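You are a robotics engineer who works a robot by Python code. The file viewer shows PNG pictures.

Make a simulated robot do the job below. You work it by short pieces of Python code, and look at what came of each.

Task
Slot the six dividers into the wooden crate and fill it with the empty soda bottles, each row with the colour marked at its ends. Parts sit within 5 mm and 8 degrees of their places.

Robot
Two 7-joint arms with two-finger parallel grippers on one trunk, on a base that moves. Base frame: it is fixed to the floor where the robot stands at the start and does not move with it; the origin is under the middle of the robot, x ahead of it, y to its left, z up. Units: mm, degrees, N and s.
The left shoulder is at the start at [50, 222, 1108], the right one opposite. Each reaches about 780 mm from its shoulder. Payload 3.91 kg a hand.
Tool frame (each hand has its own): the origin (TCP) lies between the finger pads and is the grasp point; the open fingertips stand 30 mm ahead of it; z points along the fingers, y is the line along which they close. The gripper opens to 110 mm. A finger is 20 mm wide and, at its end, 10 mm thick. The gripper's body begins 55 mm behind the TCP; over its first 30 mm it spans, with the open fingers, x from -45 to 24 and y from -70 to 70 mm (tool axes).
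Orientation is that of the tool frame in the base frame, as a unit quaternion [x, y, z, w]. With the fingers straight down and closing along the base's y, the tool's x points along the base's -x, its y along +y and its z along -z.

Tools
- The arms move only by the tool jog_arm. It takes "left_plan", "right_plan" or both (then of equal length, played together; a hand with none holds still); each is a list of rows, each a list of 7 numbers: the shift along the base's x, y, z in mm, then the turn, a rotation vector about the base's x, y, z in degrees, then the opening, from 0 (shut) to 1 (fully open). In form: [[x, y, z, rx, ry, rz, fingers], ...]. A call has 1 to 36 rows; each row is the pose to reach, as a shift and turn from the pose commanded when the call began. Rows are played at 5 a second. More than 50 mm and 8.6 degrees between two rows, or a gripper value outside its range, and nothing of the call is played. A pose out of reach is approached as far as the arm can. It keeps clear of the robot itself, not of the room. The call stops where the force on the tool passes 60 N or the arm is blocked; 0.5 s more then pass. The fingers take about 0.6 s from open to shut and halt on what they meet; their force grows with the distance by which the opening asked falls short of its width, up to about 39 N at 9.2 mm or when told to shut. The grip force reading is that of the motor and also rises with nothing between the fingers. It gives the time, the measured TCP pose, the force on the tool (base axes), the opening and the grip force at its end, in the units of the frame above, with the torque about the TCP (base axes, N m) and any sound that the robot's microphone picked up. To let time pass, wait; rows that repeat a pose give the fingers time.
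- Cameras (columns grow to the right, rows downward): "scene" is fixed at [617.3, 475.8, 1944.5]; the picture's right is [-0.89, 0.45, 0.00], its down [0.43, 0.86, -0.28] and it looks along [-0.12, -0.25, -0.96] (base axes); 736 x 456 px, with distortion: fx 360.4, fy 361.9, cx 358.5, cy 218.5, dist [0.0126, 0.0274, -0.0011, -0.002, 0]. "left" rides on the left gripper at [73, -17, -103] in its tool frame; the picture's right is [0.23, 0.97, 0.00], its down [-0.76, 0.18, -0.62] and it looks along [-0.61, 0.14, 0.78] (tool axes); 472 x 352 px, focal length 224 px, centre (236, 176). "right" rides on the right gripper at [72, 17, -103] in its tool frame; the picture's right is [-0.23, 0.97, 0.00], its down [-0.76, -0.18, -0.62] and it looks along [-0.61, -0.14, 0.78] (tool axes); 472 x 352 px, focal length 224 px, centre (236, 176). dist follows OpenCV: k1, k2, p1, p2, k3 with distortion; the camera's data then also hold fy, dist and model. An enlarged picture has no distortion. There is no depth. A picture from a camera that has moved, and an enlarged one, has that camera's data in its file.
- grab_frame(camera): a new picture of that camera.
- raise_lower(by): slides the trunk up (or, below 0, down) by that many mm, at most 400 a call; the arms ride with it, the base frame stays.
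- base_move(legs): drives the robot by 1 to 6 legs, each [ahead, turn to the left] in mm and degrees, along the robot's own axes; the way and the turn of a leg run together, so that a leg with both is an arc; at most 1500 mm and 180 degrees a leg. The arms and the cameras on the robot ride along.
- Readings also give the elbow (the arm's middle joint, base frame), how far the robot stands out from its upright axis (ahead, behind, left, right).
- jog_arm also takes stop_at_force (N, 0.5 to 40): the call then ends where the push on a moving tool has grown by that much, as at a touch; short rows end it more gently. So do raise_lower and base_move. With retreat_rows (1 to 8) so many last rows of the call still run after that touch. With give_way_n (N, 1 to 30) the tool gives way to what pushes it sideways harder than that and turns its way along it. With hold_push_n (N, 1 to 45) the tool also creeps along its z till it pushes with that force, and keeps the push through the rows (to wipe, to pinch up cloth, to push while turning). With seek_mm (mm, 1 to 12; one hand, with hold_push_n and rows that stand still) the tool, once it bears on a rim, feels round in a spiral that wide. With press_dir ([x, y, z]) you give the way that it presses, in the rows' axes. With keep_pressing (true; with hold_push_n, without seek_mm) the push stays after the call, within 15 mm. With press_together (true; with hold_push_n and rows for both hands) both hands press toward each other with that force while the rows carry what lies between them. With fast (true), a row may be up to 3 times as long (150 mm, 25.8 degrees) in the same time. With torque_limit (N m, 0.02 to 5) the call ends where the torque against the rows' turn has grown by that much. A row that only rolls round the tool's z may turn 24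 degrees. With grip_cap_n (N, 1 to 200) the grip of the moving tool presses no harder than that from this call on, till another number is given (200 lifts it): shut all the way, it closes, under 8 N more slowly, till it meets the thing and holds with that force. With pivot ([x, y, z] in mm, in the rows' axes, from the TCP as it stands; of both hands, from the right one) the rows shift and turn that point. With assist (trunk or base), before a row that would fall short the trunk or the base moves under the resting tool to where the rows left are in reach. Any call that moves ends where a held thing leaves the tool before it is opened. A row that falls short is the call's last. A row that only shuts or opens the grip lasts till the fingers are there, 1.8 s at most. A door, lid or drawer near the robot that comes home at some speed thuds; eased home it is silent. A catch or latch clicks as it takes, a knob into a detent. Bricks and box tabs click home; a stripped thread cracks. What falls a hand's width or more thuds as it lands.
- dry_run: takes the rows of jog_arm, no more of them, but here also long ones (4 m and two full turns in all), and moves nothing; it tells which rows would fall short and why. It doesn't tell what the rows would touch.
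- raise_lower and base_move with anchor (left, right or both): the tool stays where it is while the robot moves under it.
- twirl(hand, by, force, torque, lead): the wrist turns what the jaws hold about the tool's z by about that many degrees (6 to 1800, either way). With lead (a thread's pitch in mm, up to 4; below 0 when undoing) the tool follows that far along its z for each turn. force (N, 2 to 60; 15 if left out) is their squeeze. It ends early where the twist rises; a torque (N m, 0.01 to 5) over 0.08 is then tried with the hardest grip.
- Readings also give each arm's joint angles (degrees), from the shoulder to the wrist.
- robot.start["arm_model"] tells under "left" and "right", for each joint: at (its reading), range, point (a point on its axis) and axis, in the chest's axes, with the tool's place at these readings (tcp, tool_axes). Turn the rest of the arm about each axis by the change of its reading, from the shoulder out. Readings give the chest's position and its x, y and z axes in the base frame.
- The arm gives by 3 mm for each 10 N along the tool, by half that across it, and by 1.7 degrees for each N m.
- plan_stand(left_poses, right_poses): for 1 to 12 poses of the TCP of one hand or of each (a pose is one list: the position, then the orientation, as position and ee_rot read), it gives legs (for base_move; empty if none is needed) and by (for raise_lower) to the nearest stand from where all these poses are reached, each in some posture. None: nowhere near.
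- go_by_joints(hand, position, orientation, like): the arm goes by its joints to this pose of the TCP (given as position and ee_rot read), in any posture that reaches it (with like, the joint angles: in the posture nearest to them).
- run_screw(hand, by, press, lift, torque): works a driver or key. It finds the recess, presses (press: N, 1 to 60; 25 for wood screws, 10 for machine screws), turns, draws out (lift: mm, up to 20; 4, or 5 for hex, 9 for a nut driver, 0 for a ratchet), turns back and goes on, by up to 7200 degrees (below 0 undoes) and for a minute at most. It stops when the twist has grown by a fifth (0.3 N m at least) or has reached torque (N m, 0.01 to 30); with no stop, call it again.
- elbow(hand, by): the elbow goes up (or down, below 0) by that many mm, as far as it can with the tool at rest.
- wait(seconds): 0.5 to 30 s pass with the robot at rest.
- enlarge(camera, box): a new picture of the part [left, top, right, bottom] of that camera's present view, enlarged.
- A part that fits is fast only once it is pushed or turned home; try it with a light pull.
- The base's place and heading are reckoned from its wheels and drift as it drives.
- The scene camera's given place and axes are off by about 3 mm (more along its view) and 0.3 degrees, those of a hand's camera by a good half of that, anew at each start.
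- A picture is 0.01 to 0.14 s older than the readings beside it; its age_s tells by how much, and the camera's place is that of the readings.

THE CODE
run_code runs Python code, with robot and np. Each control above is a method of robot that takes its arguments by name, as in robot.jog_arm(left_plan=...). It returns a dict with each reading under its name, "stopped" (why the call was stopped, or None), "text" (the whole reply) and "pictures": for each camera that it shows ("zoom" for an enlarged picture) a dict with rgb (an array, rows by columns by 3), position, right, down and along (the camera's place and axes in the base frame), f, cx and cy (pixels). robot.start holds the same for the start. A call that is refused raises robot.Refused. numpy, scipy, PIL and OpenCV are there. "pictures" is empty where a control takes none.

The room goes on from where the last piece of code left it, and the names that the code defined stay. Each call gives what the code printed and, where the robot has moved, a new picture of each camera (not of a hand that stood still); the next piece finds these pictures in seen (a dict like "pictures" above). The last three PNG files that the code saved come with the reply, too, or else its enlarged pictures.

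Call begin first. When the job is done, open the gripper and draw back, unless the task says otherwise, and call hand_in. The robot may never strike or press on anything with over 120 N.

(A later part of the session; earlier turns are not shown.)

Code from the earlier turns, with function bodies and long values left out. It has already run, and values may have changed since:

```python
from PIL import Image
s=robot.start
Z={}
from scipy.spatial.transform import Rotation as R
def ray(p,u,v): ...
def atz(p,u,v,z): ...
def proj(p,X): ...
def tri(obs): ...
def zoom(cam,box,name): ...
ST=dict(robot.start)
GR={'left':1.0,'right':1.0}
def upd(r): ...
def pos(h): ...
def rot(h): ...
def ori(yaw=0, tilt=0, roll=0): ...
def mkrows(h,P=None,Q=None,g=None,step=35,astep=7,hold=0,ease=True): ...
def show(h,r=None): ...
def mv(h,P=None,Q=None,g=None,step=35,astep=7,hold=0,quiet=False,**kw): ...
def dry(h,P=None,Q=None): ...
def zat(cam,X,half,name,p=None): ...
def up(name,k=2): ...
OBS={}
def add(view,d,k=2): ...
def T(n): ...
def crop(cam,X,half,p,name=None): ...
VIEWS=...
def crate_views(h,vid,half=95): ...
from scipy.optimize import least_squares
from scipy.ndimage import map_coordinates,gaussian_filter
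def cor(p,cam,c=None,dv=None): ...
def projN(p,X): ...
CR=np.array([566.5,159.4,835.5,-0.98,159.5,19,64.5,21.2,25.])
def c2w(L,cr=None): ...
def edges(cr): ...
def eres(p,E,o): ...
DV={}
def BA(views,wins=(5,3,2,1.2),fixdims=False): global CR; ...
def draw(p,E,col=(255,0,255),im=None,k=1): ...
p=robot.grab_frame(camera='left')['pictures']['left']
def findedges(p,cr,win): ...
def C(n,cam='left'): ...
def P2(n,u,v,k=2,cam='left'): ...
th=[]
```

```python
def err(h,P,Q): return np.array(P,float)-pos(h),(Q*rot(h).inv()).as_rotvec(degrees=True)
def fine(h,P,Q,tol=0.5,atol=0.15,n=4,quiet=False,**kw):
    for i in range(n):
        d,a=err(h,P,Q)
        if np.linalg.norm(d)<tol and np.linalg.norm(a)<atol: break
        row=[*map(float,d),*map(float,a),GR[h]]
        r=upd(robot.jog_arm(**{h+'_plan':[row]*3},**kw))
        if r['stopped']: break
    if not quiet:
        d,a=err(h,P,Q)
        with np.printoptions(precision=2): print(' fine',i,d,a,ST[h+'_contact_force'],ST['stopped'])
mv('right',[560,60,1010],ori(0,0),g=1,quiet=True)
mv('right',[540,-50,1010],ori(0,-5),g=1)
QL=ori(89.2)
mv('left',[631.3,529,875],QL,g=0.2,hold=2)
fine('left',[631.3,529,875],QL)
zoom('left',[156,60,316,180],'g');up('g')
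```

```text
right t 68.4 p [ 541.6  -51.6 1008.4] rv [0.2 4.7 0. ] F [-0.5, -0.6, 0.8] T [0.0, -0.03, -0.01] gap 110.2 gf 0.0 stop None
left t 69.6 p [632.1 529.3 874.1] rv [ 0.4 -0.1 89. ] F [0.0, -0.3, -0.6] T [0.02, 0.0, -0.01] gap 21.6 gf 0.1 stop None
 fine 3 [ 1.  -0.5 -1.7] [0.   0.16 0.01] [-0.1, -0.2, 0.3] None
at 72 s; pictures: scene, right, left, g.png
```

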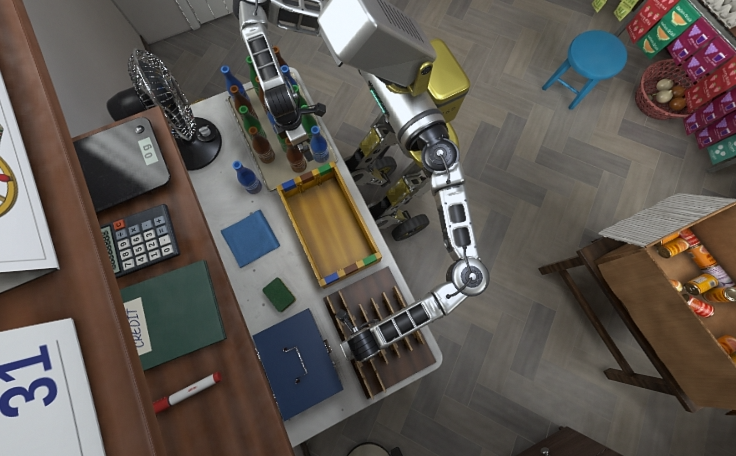

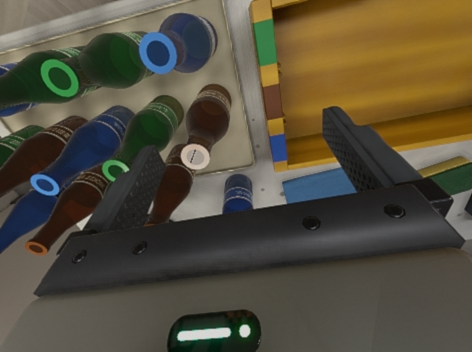

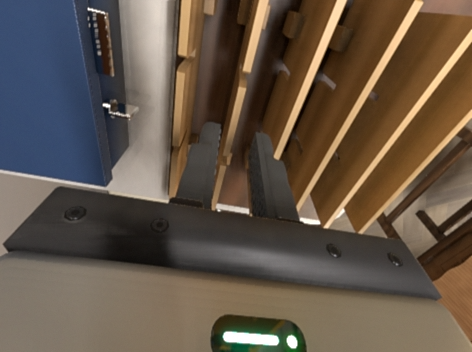

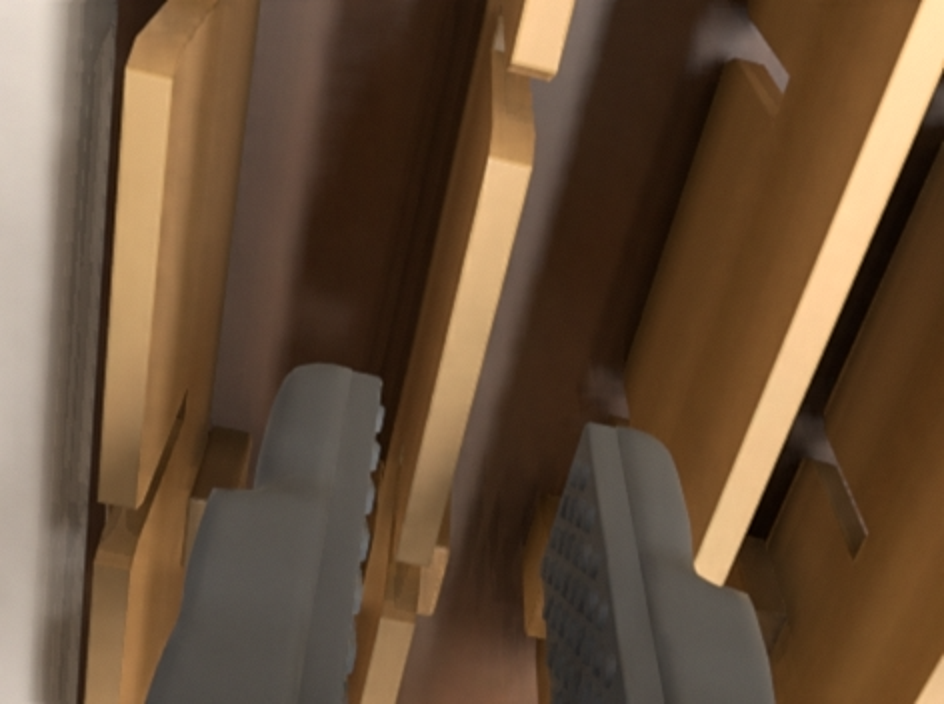

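```python
def pr(h='left'): print(ST['time_s'],ST[h+'_position'],np.round((rot(h)*QL.inv()).as_rotvec(degrees=True),2).tolist(),ST['chest position'],ST['robot x, y, heading'])
pr()
for i in range(3):
    upd(robot.wait(seconds=0.5));pr()
for d in ([0,0,0],[0,0,0],[1,0,0],[1,0,0],[0,0,-1],[0,0,-1],[0,1,0],[-2,-1,2]):
    upd(robot.jog_arm(left_plan=[[*d,0,0,0,0.2]]*2));print(d,end=' ');pr()
    upd(robot.wait(seconds=0.5));print('    w    ',end=' ');pr()
```

```text
72.3 [630.3, 529.5, 876.7] [-0.0, -0.16, -0.01] [203.5, -1.1, 1102.8] [200.8, -1.2, 0.1]
72.8 [630.2, 529.7, 876.7] [0.08, -0.24, -0.01] [203.5, -1.1, 1102.8] [200.8, -1.2, 0.1]
73.3 [630.2, 529.7, 876.6] [0.08, -0.24, -0.01] [203.5, -1.1, 1102.8] [200.8, -1.2, 0.1]
73.8 [630.2, 529.7, 876.6] [0.08, -0.24, -0.01] [203.5, -1.1, 1102.8] [200.8, -1.2, 0.1]
[0, 0, 0] 74.3 [630.2, 529.6, 876.6] [0.08, -0.24, -0.01] [203.5, -1.1, 1102.8] [200.8, -1.2, 0.1]
    w     74.8 [630.2, 529.6, 876.6] [0.08, -0.24, -0.01] [203.5, -1.1, 1102.8] [200.8, -1.2, 0.1]
[0, 0, 0] 75.3 [630.2, 529.6, 876.6] [0.08, -0.24, -0.01] [203.5, -1.1, 1102.8] [200.8, -1.2, 0.1]
    w     75.8 [630.2, 529.6, 876.6] [0.08, -0.24, -0.01] [203.5, -1.1, 1102.8] [200.8, -1.2, 0.1]
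[1, 0, 0] 76.4 [630.7, 529.9, 876.1] [-0.0, -0.16, -0.01] [203.6, -1.1, 1102.8] [200.8, -1.2, 0.1]
    w     76.9 [630.7, 529.9, 876.3] [0.08, -0.24, -0.01] [203.5, -1.1, 1102.8] [200.8, -1.2, 0.1]
[1, 0, 0] 77.5 [632.1, 528.3, 874.4] [0.08, -0.24, -0.01] [203.6, -1.1, 1102.8] [200.8, -1.2, 0.1]
    w     78.0 [632.4, 528.2, 874.9] [0.08, -0.24, -0.01] [203.5, -1.1, 1102.8] [200.8, -1.2, 0.1]
[0, 0, -1] 78.5 [632.5, 528.2, 873.9] [0.08, -0.24, -0.01] [203.5, -1.1, 1102.8] [200.8, -1.2, 0.1]
    w     79.0 [632.5, 528.2, 873.9] [0.08, -0.24, -0.01] [203.5, -1.1, 1102.8] [200.8, -1.2, 0.1]
[0, 0, -1] 79.5 [633.2, 527.8, 872.2] [0.08, -0.24, -0.01] [203.5, -1.0, 1102.8] [200.8, -1.2, 0.1]
    w     80.0 [633.2, 527.7, 872.1] [0.08, -0.24, -0.01] [203.5, -1.1, 1102.8] [200.8, -1.2, 0.1]
[0, 1, 0] 80.5 [632.1, 529.4, 874.1] [-0.0, -0.16, -0.17] [203.5, -1.0, 1102.8] [200.8, -1.2, 0.1]
    w     81.0 [631.9, 529.5, 874.0] [0.08, -0.24, -0.01] [203.5, -1.1, 1102.8] [200.8, -1.2, 0.1]
[-2, -1, 2] 81.5 [629.7, 529.9, 875.2] [0.08, -0.24, -0.01] [203.4, -1.1, 1102.9] [200.8, -1.2, 0.1]
    w     82.0 [629.8, 529.9, 875.2] [0.08, -0.24, -0.01] [203.5, -1.1, 1102.8] [200.8, -1.2, 0.1]
at 82 s; pictures: scene
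```

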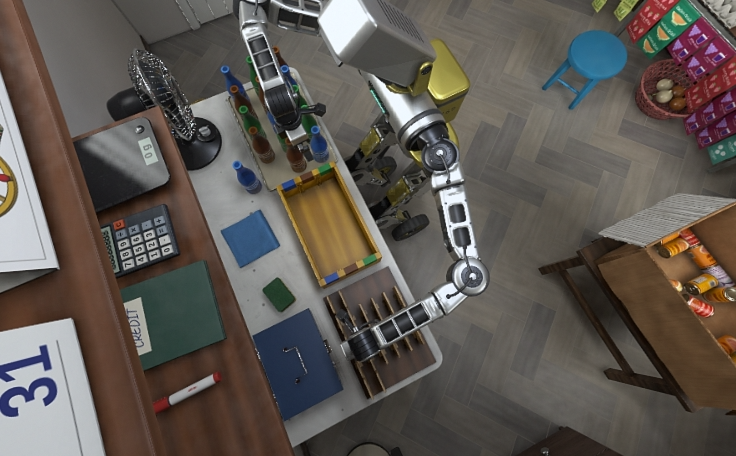

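```python
def fine(h,P,Q,tol=0.5,atol=0.17,n=6,quiet=False,w=(1,1,0.4),gain=0.5,**kw):
    for i in range(n):
        d,a=err(h,P,Q)
        if np.linalg.norm(d*np.array(w))<tol and np.linalg.norm(a)<atol: break
        if np.linalg.norm(a)<atol: a=a*0
        row=[*map(float,d*gain),*map(float,a*gain),GR[h]]
        r=upd(robot.jog_arm(**{h+'_plan':[row]*2},**kw))
        if r['stopped']: break
    if not quiet:
        d,a=err(h,P,Q)
        with np.printoptions(precision=2): print(' fine',i,d,a,ST[h+'_contact_force'],ST['stopped'])
def grip(h,g,n=4,**kw):
    r=upd(robot.jog_arm(**{h+'_plan':[[0,0,0,0,0,0,g]]*n},**kw));GR[h]=g;show(h);return r
print('L1',[atz(*P2(*a),826.5) for a in [('E1',690,408),('E2',616,391),('E1',269,294),('E2',296,328)]])
print('notch',[atz(*P2(*a),826.5) for a in [('g',531,72),('g',510,162),('g',416,562),('g',398,620)]])
G=[631.3,528.8,814]
mv('left',G,QL,step=15,stop_at_force=6)
fine('left',G,QL)
grip('left',0.08,3);grip('left',0.0)
zoom('left',[156,0,316,120],'g');up('g')
```

```text
L1 [array([629.3, 371.3, 826.5]), array([633.4, 686.2, 826.5]), array([669.5, 370.7, 826.5]), array([673.7, 685.9, 826.5])]
notch [array([631.7, 490.8, 826.5]), array([631.8, 500.4, 826.5]), array([632. , 555.1, 826.5]), array([632.7, 565.3, 826.5])]
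left t 84.9 p [631.5 528.5 814.1] rv [ 0.1  0.3 88.9] F [0.5, -0.3, -0.3] T [0.02, -0.02, -0.04] gap 21.6 gf 0.1 stop None
 fine 5 [0.3 0.7 0.2] [-0.49  0.    0.17] [-0.4, 0.1, 0.1] None
left t 89.5 p [630.7 528.3 813.7] rv [-0.1 -0.5 88.9] F [0.3, -0.9, 0.1] T [0.01, -0.04, 0.0] gap 9.3 gf 0.0 stop None
left t 90.7 p [630.9 528.2 814. ] rv [-0.1 -0.5 88.9] F [0.5, -0.4, 0.1] T [0.05, 0.01, -0.01] gap 4.5 gf 38.7 stop None
at 91 s; pictures: scene, left, g.png
```

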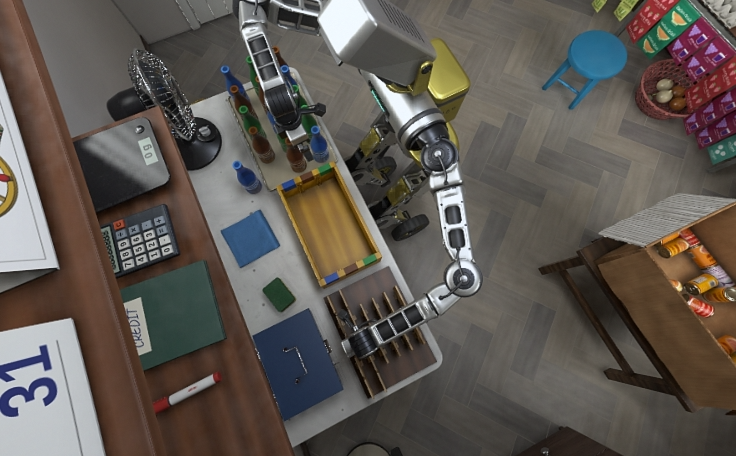

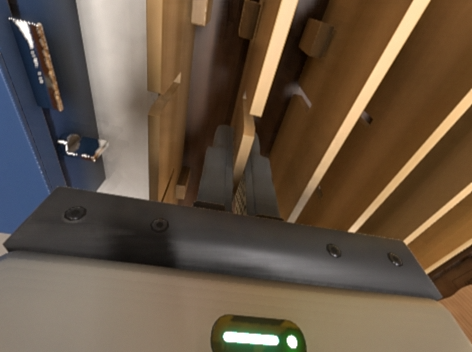

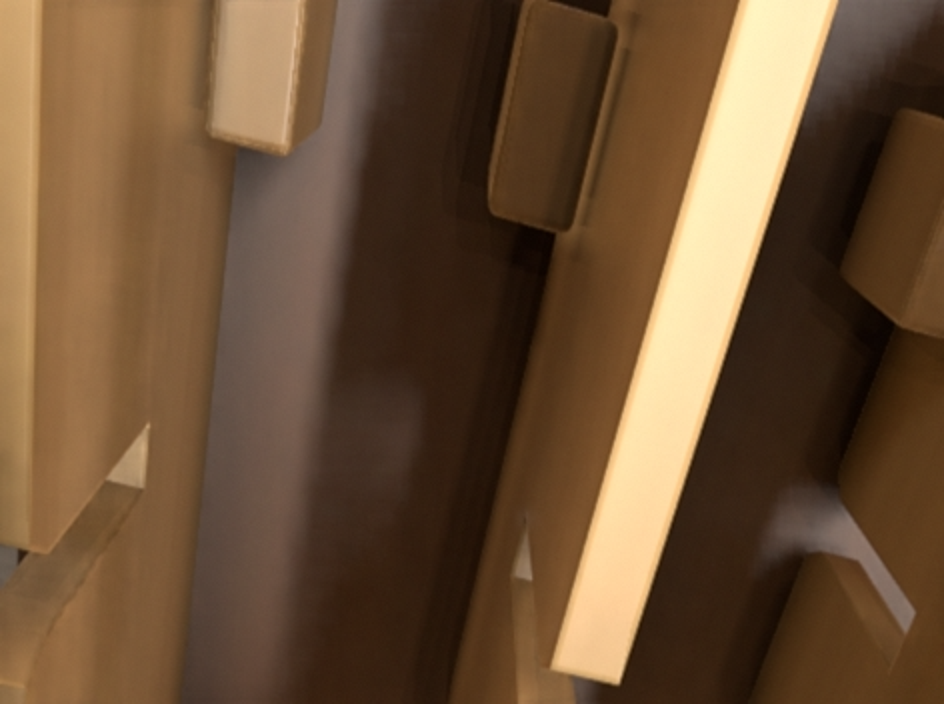

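```python
def handR(h):
    # orientation from the camera axes (finer than the quaternion)
    return rot(h)
Rg=rot('left');print((Rg*QL.inv()).as_rotvec(degrees=True))
p0=pos('left')
mv('left',p0+[0,0,30],None,step=10,stop_at_force=8)
mv('left',p0+[0,0,115],None,step=25)
QI=ori(90+CR[3])
T1=c2w([CR[6]/2,0,0]);print(T1)
mv('left',[T1[0],T1[1],925],QI,step=30,hold=2)
mv('right',[520,-10,1000],ori(0,-12),g=1,hold=2)
p=robot.grab_frame(camera='right')['pictures']['right']
crop('right',[595,5,850],70,p,'w');up('w')
```

```text
[ 0.2 -0.4 -0.3]
left t 92.4 p [630.8 528.  842.8] rv [-0.1  0.1 89. ] F [-0.5, -0.2, -0.6] T [0.0, 0.0, 0.0] gap 4.5 gf 38.9 stop None
left t 93.9 p [630.4 529.  930.5] rv [-0.1  0.1 89. ] F [-0.7, 0.1, -1.1] T [0.0, 0.03, 0.01] gap 4.5 gf 38.8 stop None
[599.3 158.4 832. ]
left t 97.2 p [599.6 156.2 923.5] rv [ 0.1 -0.1 89.2] F [-0.4, -0.7, -0.7] T [0.01, 0.01, 0.01] gap 4.5 gf 38.8 stop None
right t 98.4 p [ 521.    -8.3 1000.9] rv [ 0.  12.1 -0.1] F [0.6, 0.6, -0.6] T [-0.01, 0.02, -0.02] gap 110.2 gf 0.1 stop None
at 98 s; pictures: scene, right, left, w.png
```

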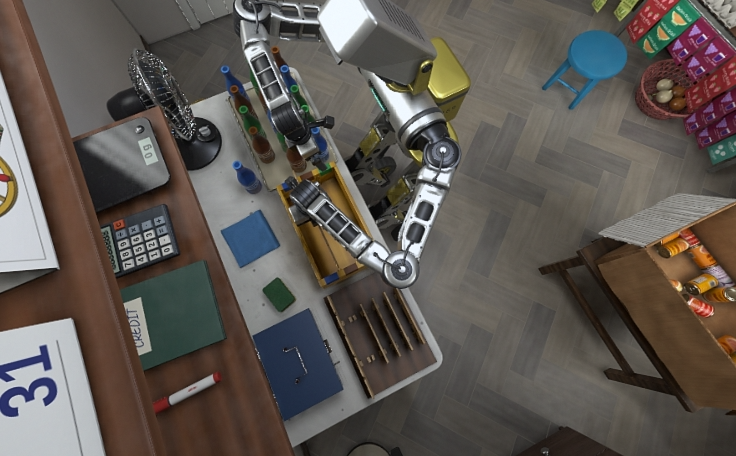

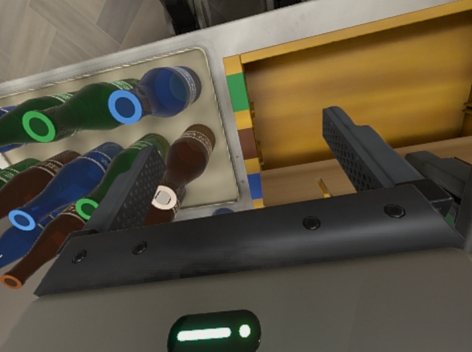

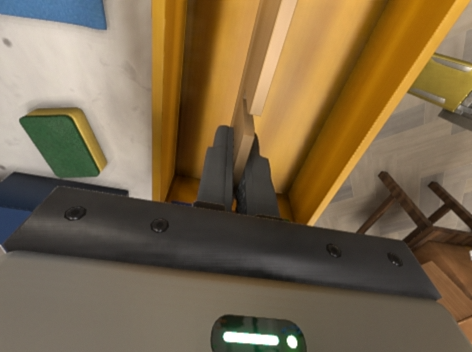

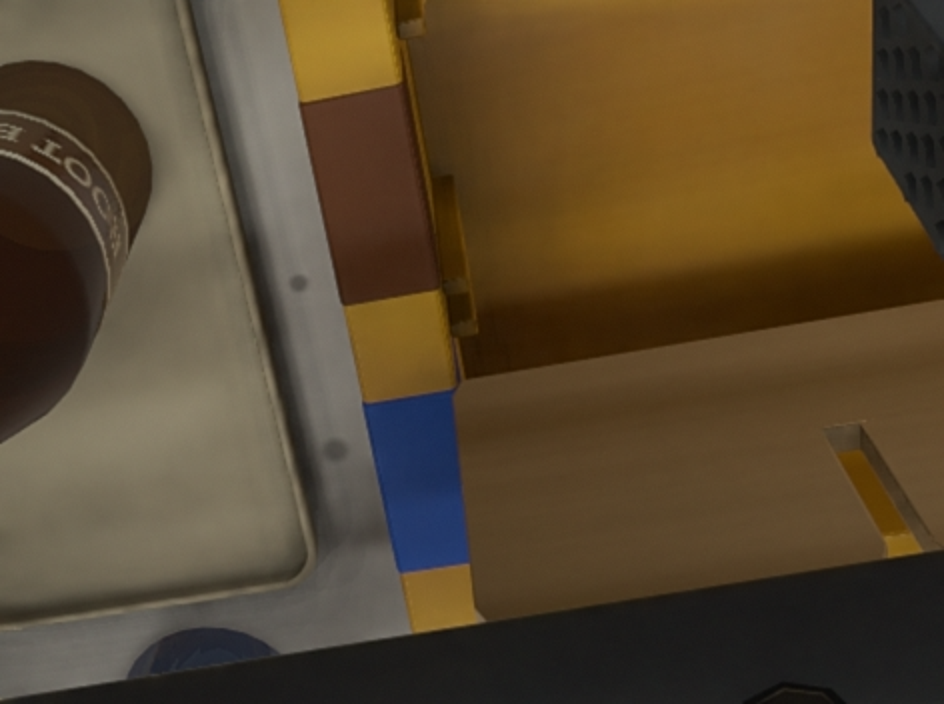

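```python
def w2c(X): return R.from_euler('z',-CR[3],degrees=True).apply(np.asarray(X,float)-CR[:3])
def atplane(p,u,v,X0,n):
    o,d=ray(p,u,v);return o+d*((np.array(X0)-o)@n)/(d@n)
def reloc(p,cam,wins=(3,1.2)):
    # pose tweak of one picture so that the crate model fits
    dv=np.zeros(6)
    for win in wins:
        o=findedges(cor(p,cam,None,dv),CR,win);E=edges(CR)
        if len(o)<6: break
        def f(x):
            e=eres(cor(p,cam,None,x),E,o)/0.3
            return np.concatenate([np.sign(e)*np.sqrt(2*np.log1p(e*e/2)),x/np.array([.7,.7,.7,.1,.1,.1])])
        dv=least_squares(f,dv).x
    with np.printoptions(precision=2): print('  reloc',cam,len(o),dv)
    return cor(p,cam,None,dv)
ex=R.from_euler('z',CR[3],degrees=True).apply([1,0,0])
pw=reloc(Z['w'],'right')
for uv in [(464,380),(454,394),(477,610),(486,622),(940,300),(823,429),(865,422)]:
    print(uv,w2c(atplane(pw,uv[0]/2,uv[1]/2,pos('left')-2.5*ex,ex)))
print('tcp',w2c(pos('left')))
```

```text
reloc right 24 [-0.28 -1.04  0.31 -0.11 -0.   -0.02]
(464, 380) [  30.8 -158.7   23.9]
(454, 394) [  30.8 -160.8   29.2]
(477, 610) [  30.8 -160.7  100.4]
(486, 622) [  30.8 -159.6  103.7]
(940, 300) [ 30.8 -71.4  23.9]
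(823, 429) [  30.8 -102.4   64. ]
(865, 422) [ 30.8 -95.8  63.8]
tcp [33.3 -2.  91.5]
at 98 s; pictures: none, as the robot has not moved
```

```python
T1=c2w([CR[6]/2-0.3,0.3,0])
mv('left',[T1[0],T1[1],903.5],QI,step=10,hold=1)
fine('left',[T1[0],T1[1],903.5],QI)
def sc(X,half,name,k=1):
    p=seen['scene'] if 'scene' in seen else s['pictures']['scene']
    z=crop('scene',X,half,s['pictures']['scene'],name)
    if k>1: up(name,k)
    return z
sc(c2w([32,-150,20]),36,'s1');sc(c2w([32,155,20]),36,'s2')
p=robot.grab_frame(camera='right')['pictures']['right']
crop('right',[595,5,840],60,p,'w');up('w')
```

```text
left t 99.5 p [599.1 160.5 903.6] rv [ 0.1 -0.1 89.2] F [0.0, 0.2, -0.8] T [-0.01, -0.02, -0.01] gap 4.5 gf 38.4 stop None
 fine 5 [ 0.59  0.16 -0.2 ] [-0.08  0.08  0.2 ] [-0.4, 0.9, -0.5] None
at 103 s; pictures: scene, left, s1.png, s2.png, w.png
```

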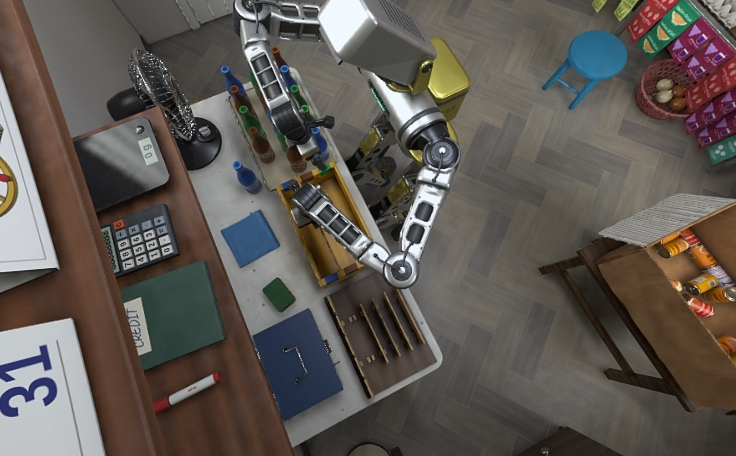

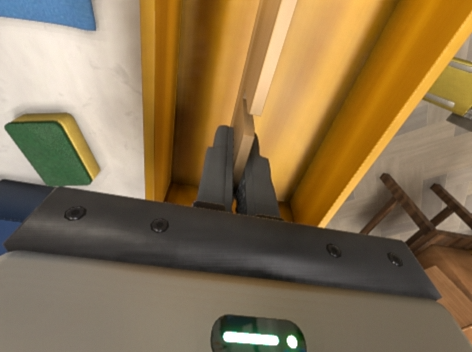

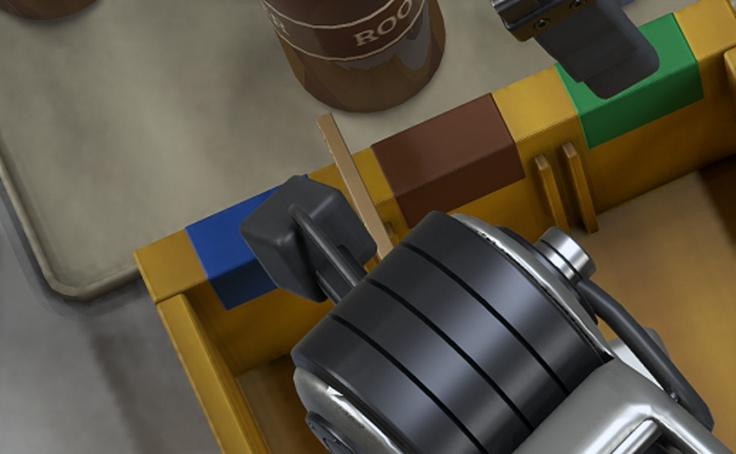

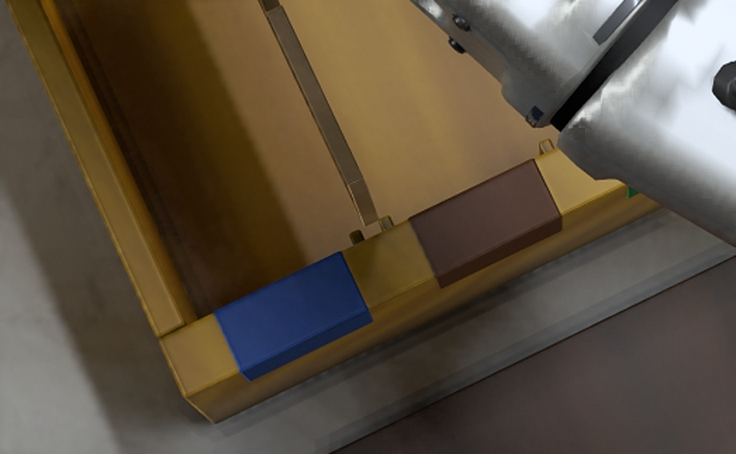

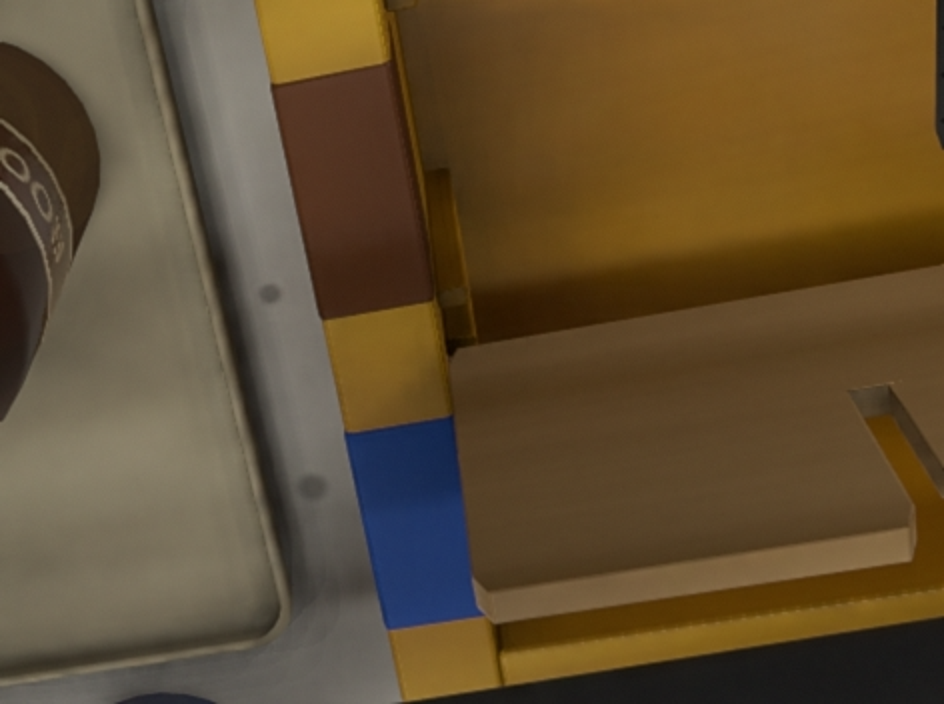

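```python
ps1=reloc(Z['s1'],'scene');ps2=reloc(Z['s2'],'scene');pw=reloc(Z['w'],'right')
zt=pos('left')[2]+12.2
print(w2c(atz(ps1,324,116,zt)),w2c(atz(ps2,353.5,180,zt)),w2c(atz(ps2,371,222,zt-76)))
print('ribs',w2c(atz(ps2,356,236,816)),w2c(atz(ps2,387,223,816)))
for uv in [(460,346),(449,361),(474,576),(487,591),(940,266),(849,391),(893,383)]:
    print(uv,w2c(atplane(pw,uv[0]/2,uv[1]/2,pos('left')-2.5*ex,ex)))
print('tcp',w2c(pos('left')))
for n in ['mr1','mr2','mr3','mr4','pr1','pr2','pr3','pr4']:
    vid={'A1':0,'A2':0,'B2':1,'B1':2}
    print(n,w2c(tri([(cor(Z[w],'left',None,DV[vid[w]]),u+.5,v+.5) for w,u,v in OBS[n]])[0]))
```

```text
reloc scene 58 [ 0.02  0.11  0.16  0.   -0.   -0.01]
  reloc scene 16 [-0.01  0.    0.01 -0.    0.01  0.  ]
  reloc right 24 [-0.26 -1.02  0.34 -0.11 -0.   -0.02]
[  32.  -158.1   83.9] [ 32.5 156.3  83.9] [ 32.1 157.9   7.9]
ribs [ 37.9 156.3 -16. ] [ 27.5 156.8 -16. ]
(460, 346) [  29.3 -157.7    3.1]
(449, 361) [  29.3 -159.9    8.5]
(474, 576) [  29.3 -159.7   79.7]
(487, 591) [  29.3 -158.2   84. ]
(940, 266) [ 29.3 -77.    4.3]
(849, 391) [  29.3 -101.5   43.9]
(893, 383) [ 29.3 -95.   43.6]
tcp [31.8  0.1 71.7]
mr1 [ -37.6 -158.1  -15.6]
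mr2 [ -27.7 -158.1  -15.8]
mr3 [  27.9 -158.2  -16.4]
mr4 [  37.9 -157.9  -16. ]
pr1 [-37.8 158.  -15.4]
pr2 [-27.8 157.8 -15.3]
pr3 [ 27.5 157.7 -14.8]
pr4 [ 37.6 157.9 -15.1]
at 103 s; pictures: none, as the robot has not moved
```

```python
T1=c2w([32.5,0.2,0])
mv('left',[T1[0],T1[1],888],None,step=6,stop_at_force=4)
fine('left',[T1[0],T1[1],888],QI,w=(1,0.5,0.2),tol=0.45,atol=0.25,stop_at_force=4)
print(w2c(pos('left')))
mv('left',pos('left')+[0,0,-12],None,step=3,stop_at_force=4)
print(w2c(pos('left')))
sc(c2w([32,155,0]),36,'s2')
p=robot.grab_frame(camera='right')['pictures']['right']
crop('right',[595,5,830],60,p,'w');up('w')
```

```text
left t 103.8 p [598.2 157.5 887.2] rv [ 0.1 -0.1 89.2] F [0.3, 0.7, -0.6] T [0.01, 0.0, 0.01] gap 4.5 gf 39.2 stop None
 fine 5 [ 0.16  0.56 -0.1 ] [-0.08  0.08 -0.28] [-0.2, 0.1, 0.0] None
[32.3 -0.4 56.1]
left t 108.7 p [598.9 157.3 877. ] rv [ 0.3  0.  89.4] F [-1.6, -0.3, -1.4] T [0.02, 0.07, -0.1] gap 4.5 gf 39.0 stop None
[32.4 -1.1 45. ]
at 109 s; pictures: scene, left, s2.png, w.png
```

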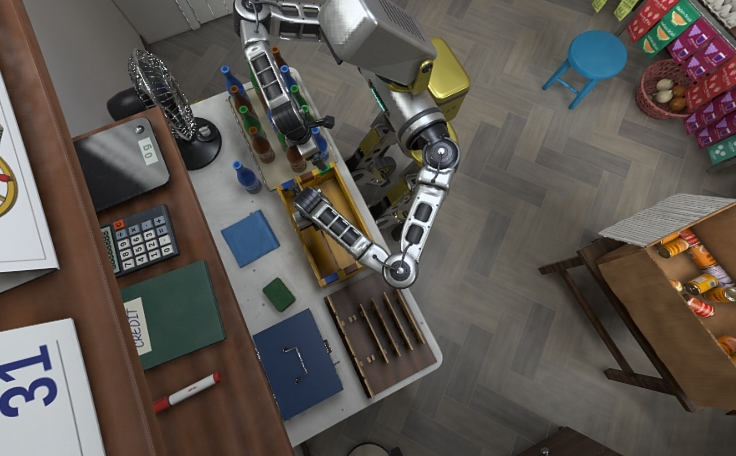

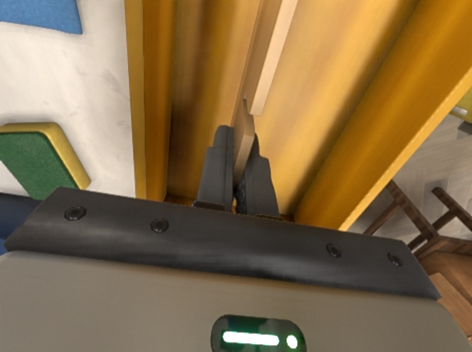

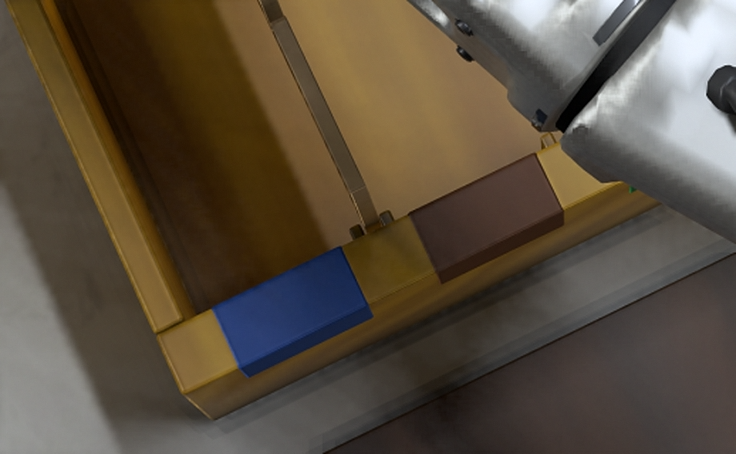

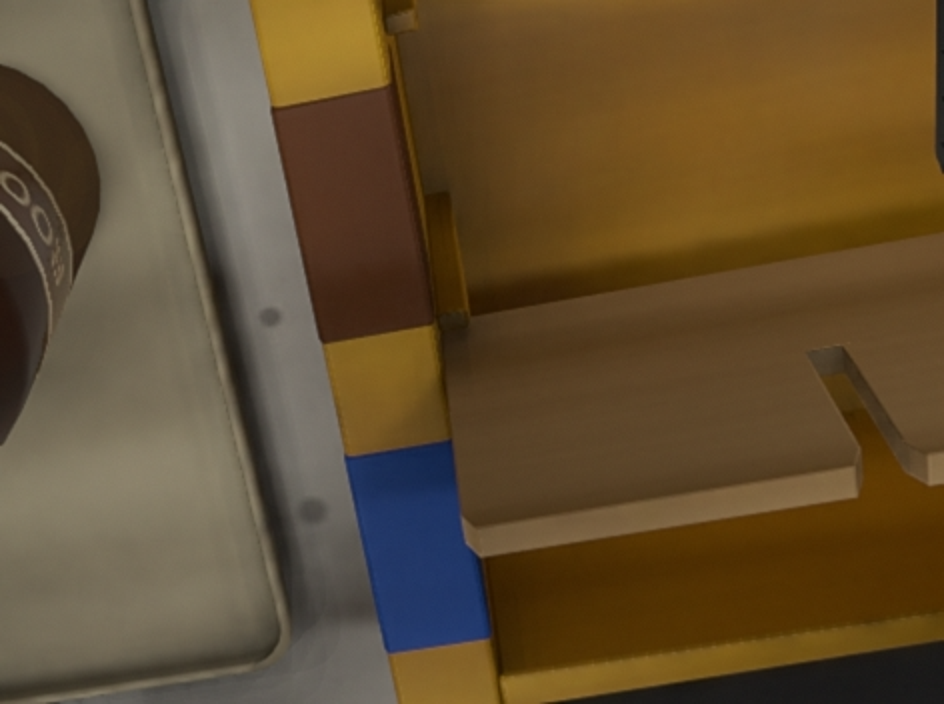

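```python
mv('left',[598.7,158.6,835],ori(89.25),step=6,stop_at_force=6)
mv('left',pos('left')+[0,0,-28],None,step=2.5,stop_at_force=5)
print(w2c(pos('left')));print(ST['text'][:600])
```

```text
left t 111.0 p [598.6 160.4 834.2] rv [-0.5 -0.3 89.2] F [-0.6, -0.7, -0.4] T [-0.02, 0.02, -0.1] gap 4.5 gf 39.1 stop None
left t 113.8 p [598.3 159.4 815.7] rv [-0.4 -0.5 89.2] F [0.2, -0.2, -0.1] T [0.18, 0.01, -0.07] gap 4.5 gf 39.2 stop stopped in row 11 (left hand): the force on the tool changed by as much as was asked; the commanded pose now lies on the row's line, as far along as the tool got
[ 31.7   1.  -16.3]
time_s: 113.8
left_position: [598.3, 159.4, 815.7]
left_ee_rot: [-0.702, 0.712, -0.003, 0.004]
left_contact_force: [0.2, -0.2, -0.1]
left_ft_torque: [0.18, 0.01, -0.07]
left_finger_gap: 4.5
left_grasp_force: 39.2
left_joint angles: [70.9, 44.7, -87.1, 111.3, -107.0, 85.1, -23.5]
left_elbow: [469.0, 418.1, 1032.7]
right_position: [521.1, -8.5, 1001.0]
right_ee_rot: [0.001, 0.995, 0.0, -0.105]
right_contact_force: [0.1, -0.8, -0.8]
right_ft_torque: [0.0, -0.03, 0.02]
right_finger_gap: 110.2
right_grasp_force: 0.0
right_joint angles: [108.9, 17.5, -94.8, 106.4, -60.4, 86.7, -93.4]
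right_elbow: [5
at 114 s; pictures: scene, left
```

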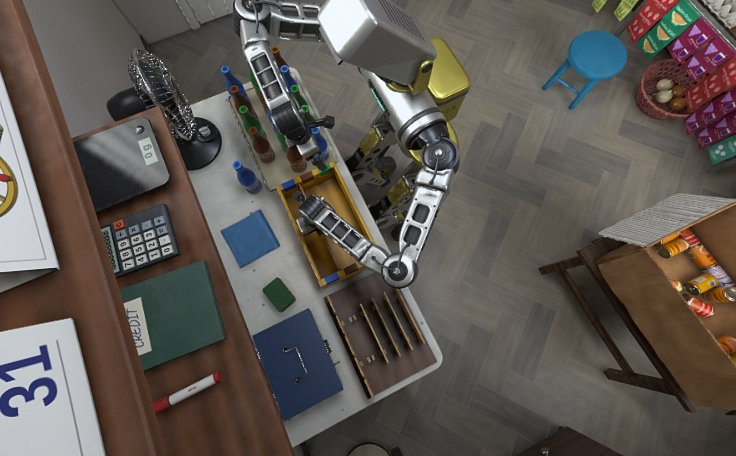

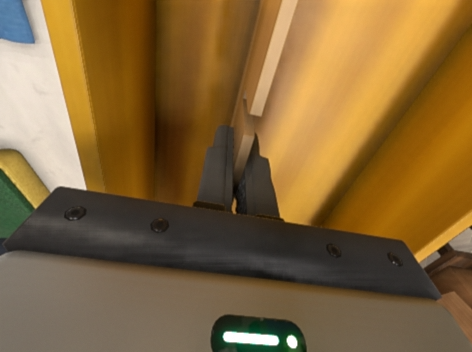

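```python
upd(robot.jog_arm(left_plan=[[0,-0.8,0.3,0,0,0,0]]*2));print(w2c(pos('left')))
grip('left',0.2)
mv('left',pos('left')+[0,0,80],None,step=20,quiet=True)
G=np.array([671.5,527.5,814])
mv('left',G+[0,0,65],QL,step=40,hold=1)
fine('left',G+[0,0,65],QL,n=3)
zoom('left',[156,60,316,180],'g');up('g')
sc(c2w([0,0,0]),90,'s1')
```

```text
[ 31.5   0.8 -16.3]
left t 115.9 p [597.8 159.1 815.7] rv [-0.5 -0.1 89.2] F [0.3, -0.7, 0.4] T [-0.03, 0.01, -0.01] gap 22.7 gf 0.0 stop None
left t 120.2 p [672.2 527.3 879.3] rv [ 0.  -0.1 89.4] F [0.3, -0.1, 0.0] T [0.04, 0.0, 0.02] gap 22.7 gf 0.1 stop None
 fine 2 [-0.6  1.  -0.7] [-0.16  0.16 -0.15] [-0.6, 0.1, 0.2] None
at 122 s; pictures: scene, left, g.png, s1.png
```

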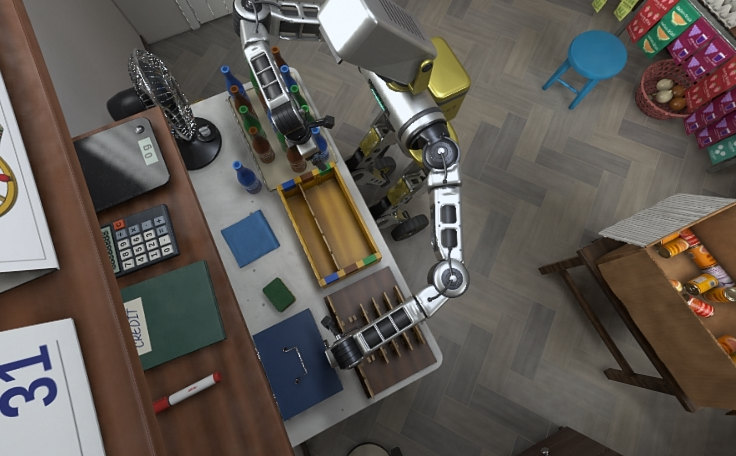

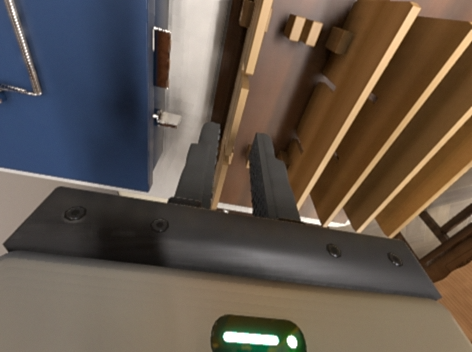

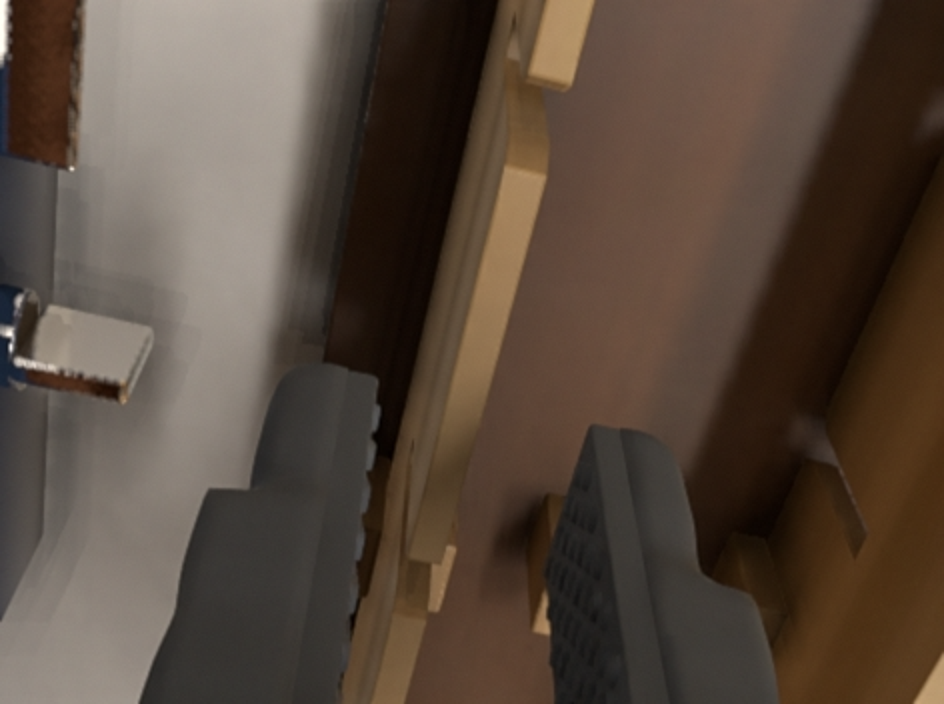

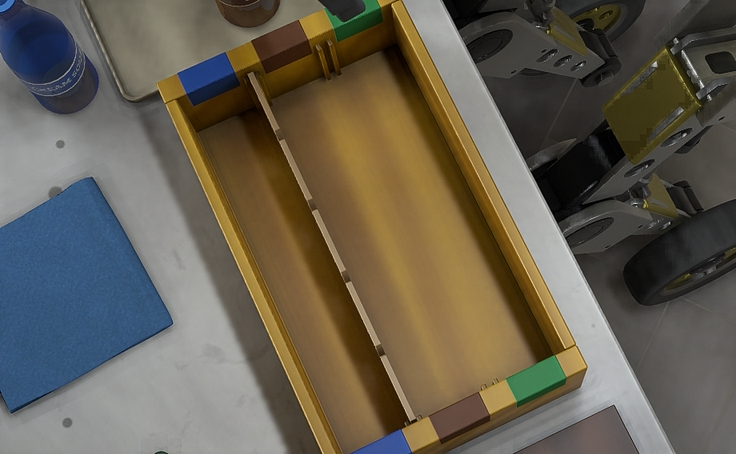

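```python
print('key',tri([P2('g',140,362),P2('div',243,327,1,'scene')]),tri([P2('g',140,362),(C('E2f'),150,26)]))
print('box corner',tri([(cor(seen['left'],'left'),148,191),(C('E2f'),122,108)]))
print('notch',[atz(*P2(*a),826.5) for a in [('g',550,82),('g',525,171),('g',426,560),('g',409,615)]])
```

```text
key (array([722.7, 563.2, 767.9]), [1.6, 1.6]) (array([719.4, 556. , 783.4]), [1.1, 1.1])
box corner (array([742.2, 629.9, 807.3]), [0.3, 0.3])
notch [array([669.2, 489.3, 826.5]), array([669.5, 499.3, 826.5]), array([670. , 554.3, 826.5]), array([670.6, 564.2, 826.5])]
at 122 s; pictures: none, as the robot has not moved
```

```python
G=np.array([670.7,527.3,814])
mv('left',G,QL,g=0.17,step=15,stop_at_force=6)
fine('left',G,QL,n=4)
grip('left',0.08,3);grip('left',0.0)
p0=pos('left')
mv('left',p0+[0,0,30],None,step=10,stop_at_force=8)
mv('left',p0+[0,0,115],None,step=25)
T2=c2w([-32.9,0.5,0])
mv('left',[T2[0],T2[1],925],QI,step=30,hold=1)
mv('left',[T2[0],T2[1],904],QI,step=8,hold=1)
fine('left',[T2[0],T2[1],904],QI)
print(w2c(pos('left')))
sc(c2w([-32,-150,20]),36,'s1');sc(c2w([-32,155,20]),36,'s2')
p=robot.grab_frame(camera='right')['pictures']['right']
crop('right',[545,5,850],75,p,'w');up('w')
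```

```text
left t 124.7 p [668.6 528.9 814.1] rv [-0.1  0.3 88.9] F [-0.5, -0.1, 0.5] T [-0.02, 0.01, 0.01] gap 18.7 gf 0.0 stop None
 fine 3 [0.1 0.5 0.3] [-0.16  0.16  0.33] [-0.2, -0.2, -0.5] None
left t 127.9 p [670.6 527.1 813.6] rv [ 0.   0.  89.2] F [-0.2, -0.1, -0.4] T [-0.02, 0.01, 0.0] gap 8.7 gf 0.1 stop None
left t 129.1 p [670.7 527.1 813.6] rv [-0.1  0.1 89.1] F [1.4, 0.5, 0.0] T [0.02, -0.04, -0.03] gap 4.3 gf 39.2 stop None
left t 130.7 p [667.5 527.  844.2] rv [-0.1  0.  89.2] F [-0.5, 0.0, -1.2] T [0.0, 0.02, 0.03] gap 4.3 gf 38.9 stop None
left t 132.1 p [673.4 527.5 928.5] rv [-0.1  0.  89.2] F [0.0, 0.2, -1.1] T [0.02, 0.03, -0.03] gap 4.3 gf 39.0 stop None
left t 135.5 p [533.7 160.3 925.3] rv [-0.1  0.  89.2] F [0.4, 1.0, 0.0] T [0.02, -0.01, 0.0] gap 4.3 gf 39.5 stop None
left t 137.0 p [534.3 158.8 904.9] rv [ 0.5  0.3 89.2] F [0.8, -1.3, -1.3] T [-0.02, 0.03, -0.01] gap 4.3 gf 39.3 stop None
 fine 2 [-0.23 -0.26  0.9 ] [ 0.16 -0.    0.04] [0.3, 0.7, -1.3] None
[-32.7   0.8  71.1]
at 138 s; pictures: scene, left, s1.png, s2.png, w.png
```

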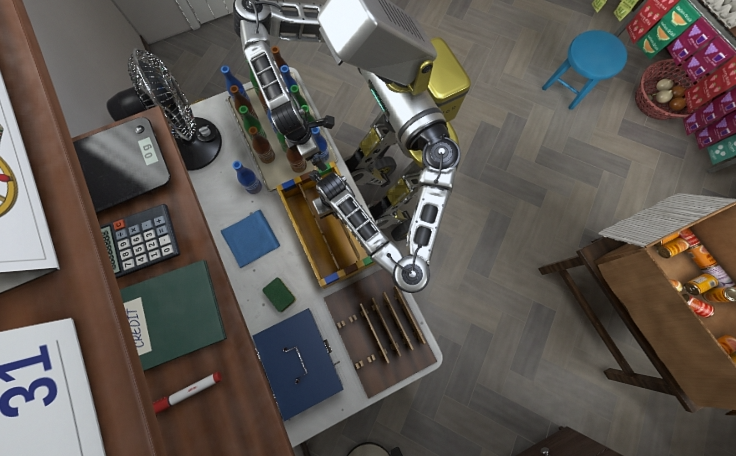

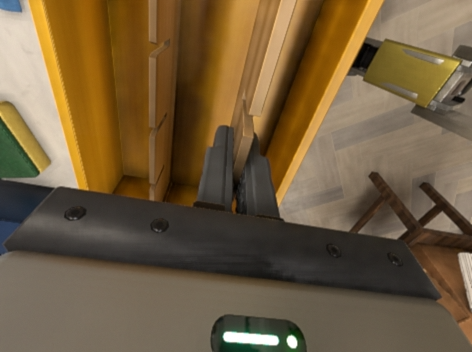

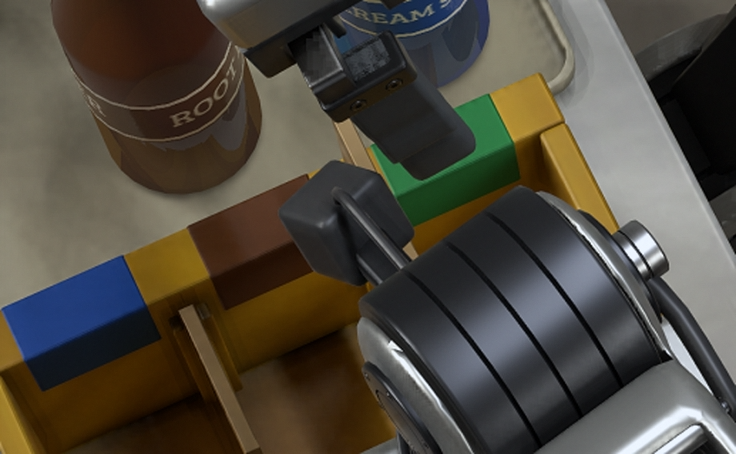

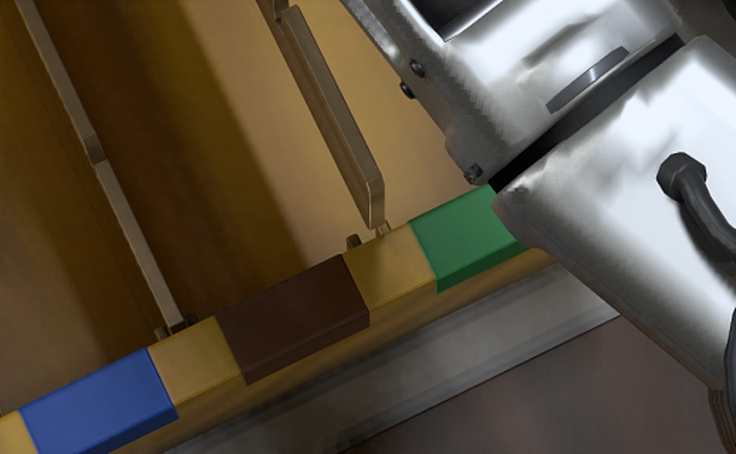

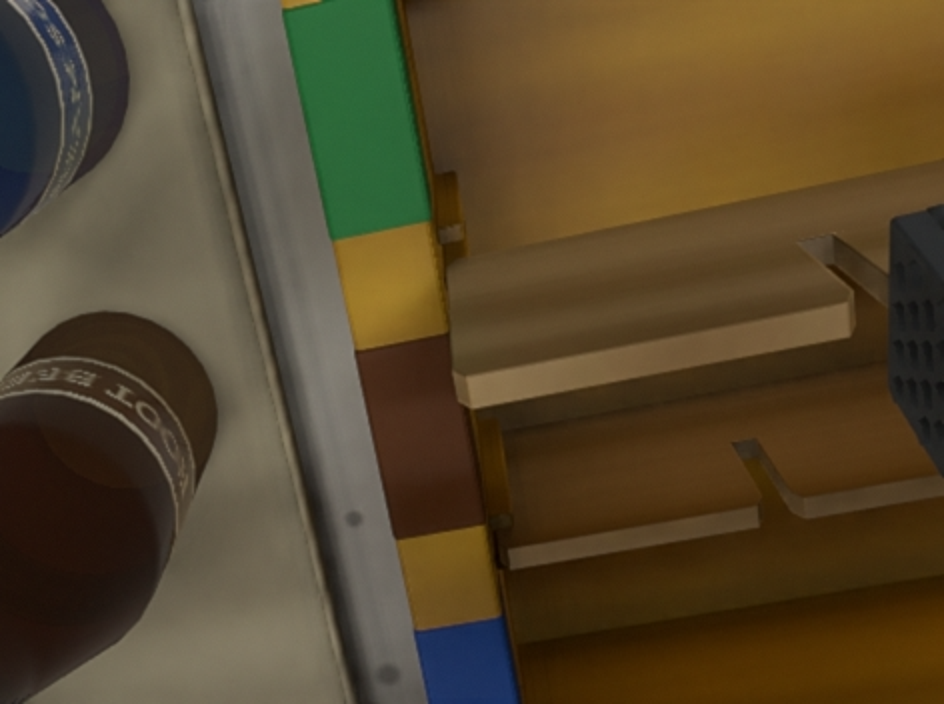

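```python
ps1=reloc(Z['s1'],'scene');ps2=reloc(Z['s2'],'scene');pw=reloc(Z['w'],'right')
zt=pos('left')[2]+12.5
print(w2c(atz(ps1,342,122,zt)),w2c(atz(ps2,375,181,zt)),w2c(atz(ps2,376,226,zt-75)),w2c(atz(ps2,291,10,zt)))
print('top -y from right',w2c(atz(pw,468/2,392/2,zt)))
for uv in [(457,259),(447,270),(453,369),(466,376),(940,163),(798,243),(833,234)]:
    print(uv,w2c(atplane(pw,uv[0]/2,uv[1]/2,pos('left')-2.5*ex,ex)))
print('first')
for uv in [(507,548),(732,444),(754,440)]:
    print(uv,w2c(atplane(pw,uv[0]/2,uv[1]/2,c2w([30.2,0,0]),ex)))
```

```text
reloc scene 50 [ 0.03  0.12  0.17  0.   -0.   -0.01]
  reloc scene 18 [-0.01  0.    0.1  -0.01  0.    0.  ]
  reloc right 25 [-0.3  -1.11  0.37 -0.12  0.01 -0.01]
[ -32.8 -154.2   83.6] [-34.  158.3  83.6] [-34.1 158.9   8.6] [-33.9 103.2  83.6]
top -y from right [ -33.8 -157.4   83.6]
(457, 259) [ -35.2 -157.2   -2.2]
(447, 270) [ -35.2 -159.3    6. ]
(453, 369) [ -35.2 -159.2   75.1]
(466, 376) [ -35.2 -157.4   80.1]
(940, 163) [-35.2 -64.6   0. ]
(798, 243) [ -35.2 -100.    39.8]
(833, 234) [-35.2 -94.   38.4]
first
(507, 548) [  30.2 -157.4   -5.9]
(732, 444) [  30.2 -100.7  -44.9]
(754, 440) [ 30.2 -95.4 -44.9]
at 138 s; pictures: none, as the robot has not moved
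```

```python
T2=c2w([-31.6,0.3,0])
mv('left',[T2[0],T2[1],888],None,step=6,stop_at_force=4)
fine('left',[T2[0],T2[1],888],QI,w=(1,0.5,0.2),tol=0.45,atol=0.25,stop_at_force=4)
print(w2c(pos('left')))
mv('left',pos('left')+[0,0,-13],None,step=3,stop_at_force=4)
print(w2c(pos('left')))
sc(c2w([-32,155,0]),36,'s2')
p=robot.grab_frame(camera='right')['pictures']['right']
crop('right',[545,5,830],70,p,'w');up('w')
```

```text
left t 139.2 p [534.3 159.8 887.3] rv [-0.1  0.1 89.2] F [-0.4, 0.4, -0.9] T [0.02, 0.02, 0.01] gap 4.3 gf 39.1 stop None
 fine 4 [-0.33  0.22 -0.2 ] [ 0.16 -0.    0.04] [-0.1, 0.4, -0.3] None
[-31.3   0.1  56.2]
left t 143.3 p [534.8 159.2 876.7] rv [ 0.3  0.4 89.2] F [-2.8, 0.3, -0.3] T [0.0, 0.19, -0.07] gap 4.3 gf 39.2 stop None
[-31.8  -0.   44.7]
at 143 s; pictures: scene, left, s2.png, w.png
```

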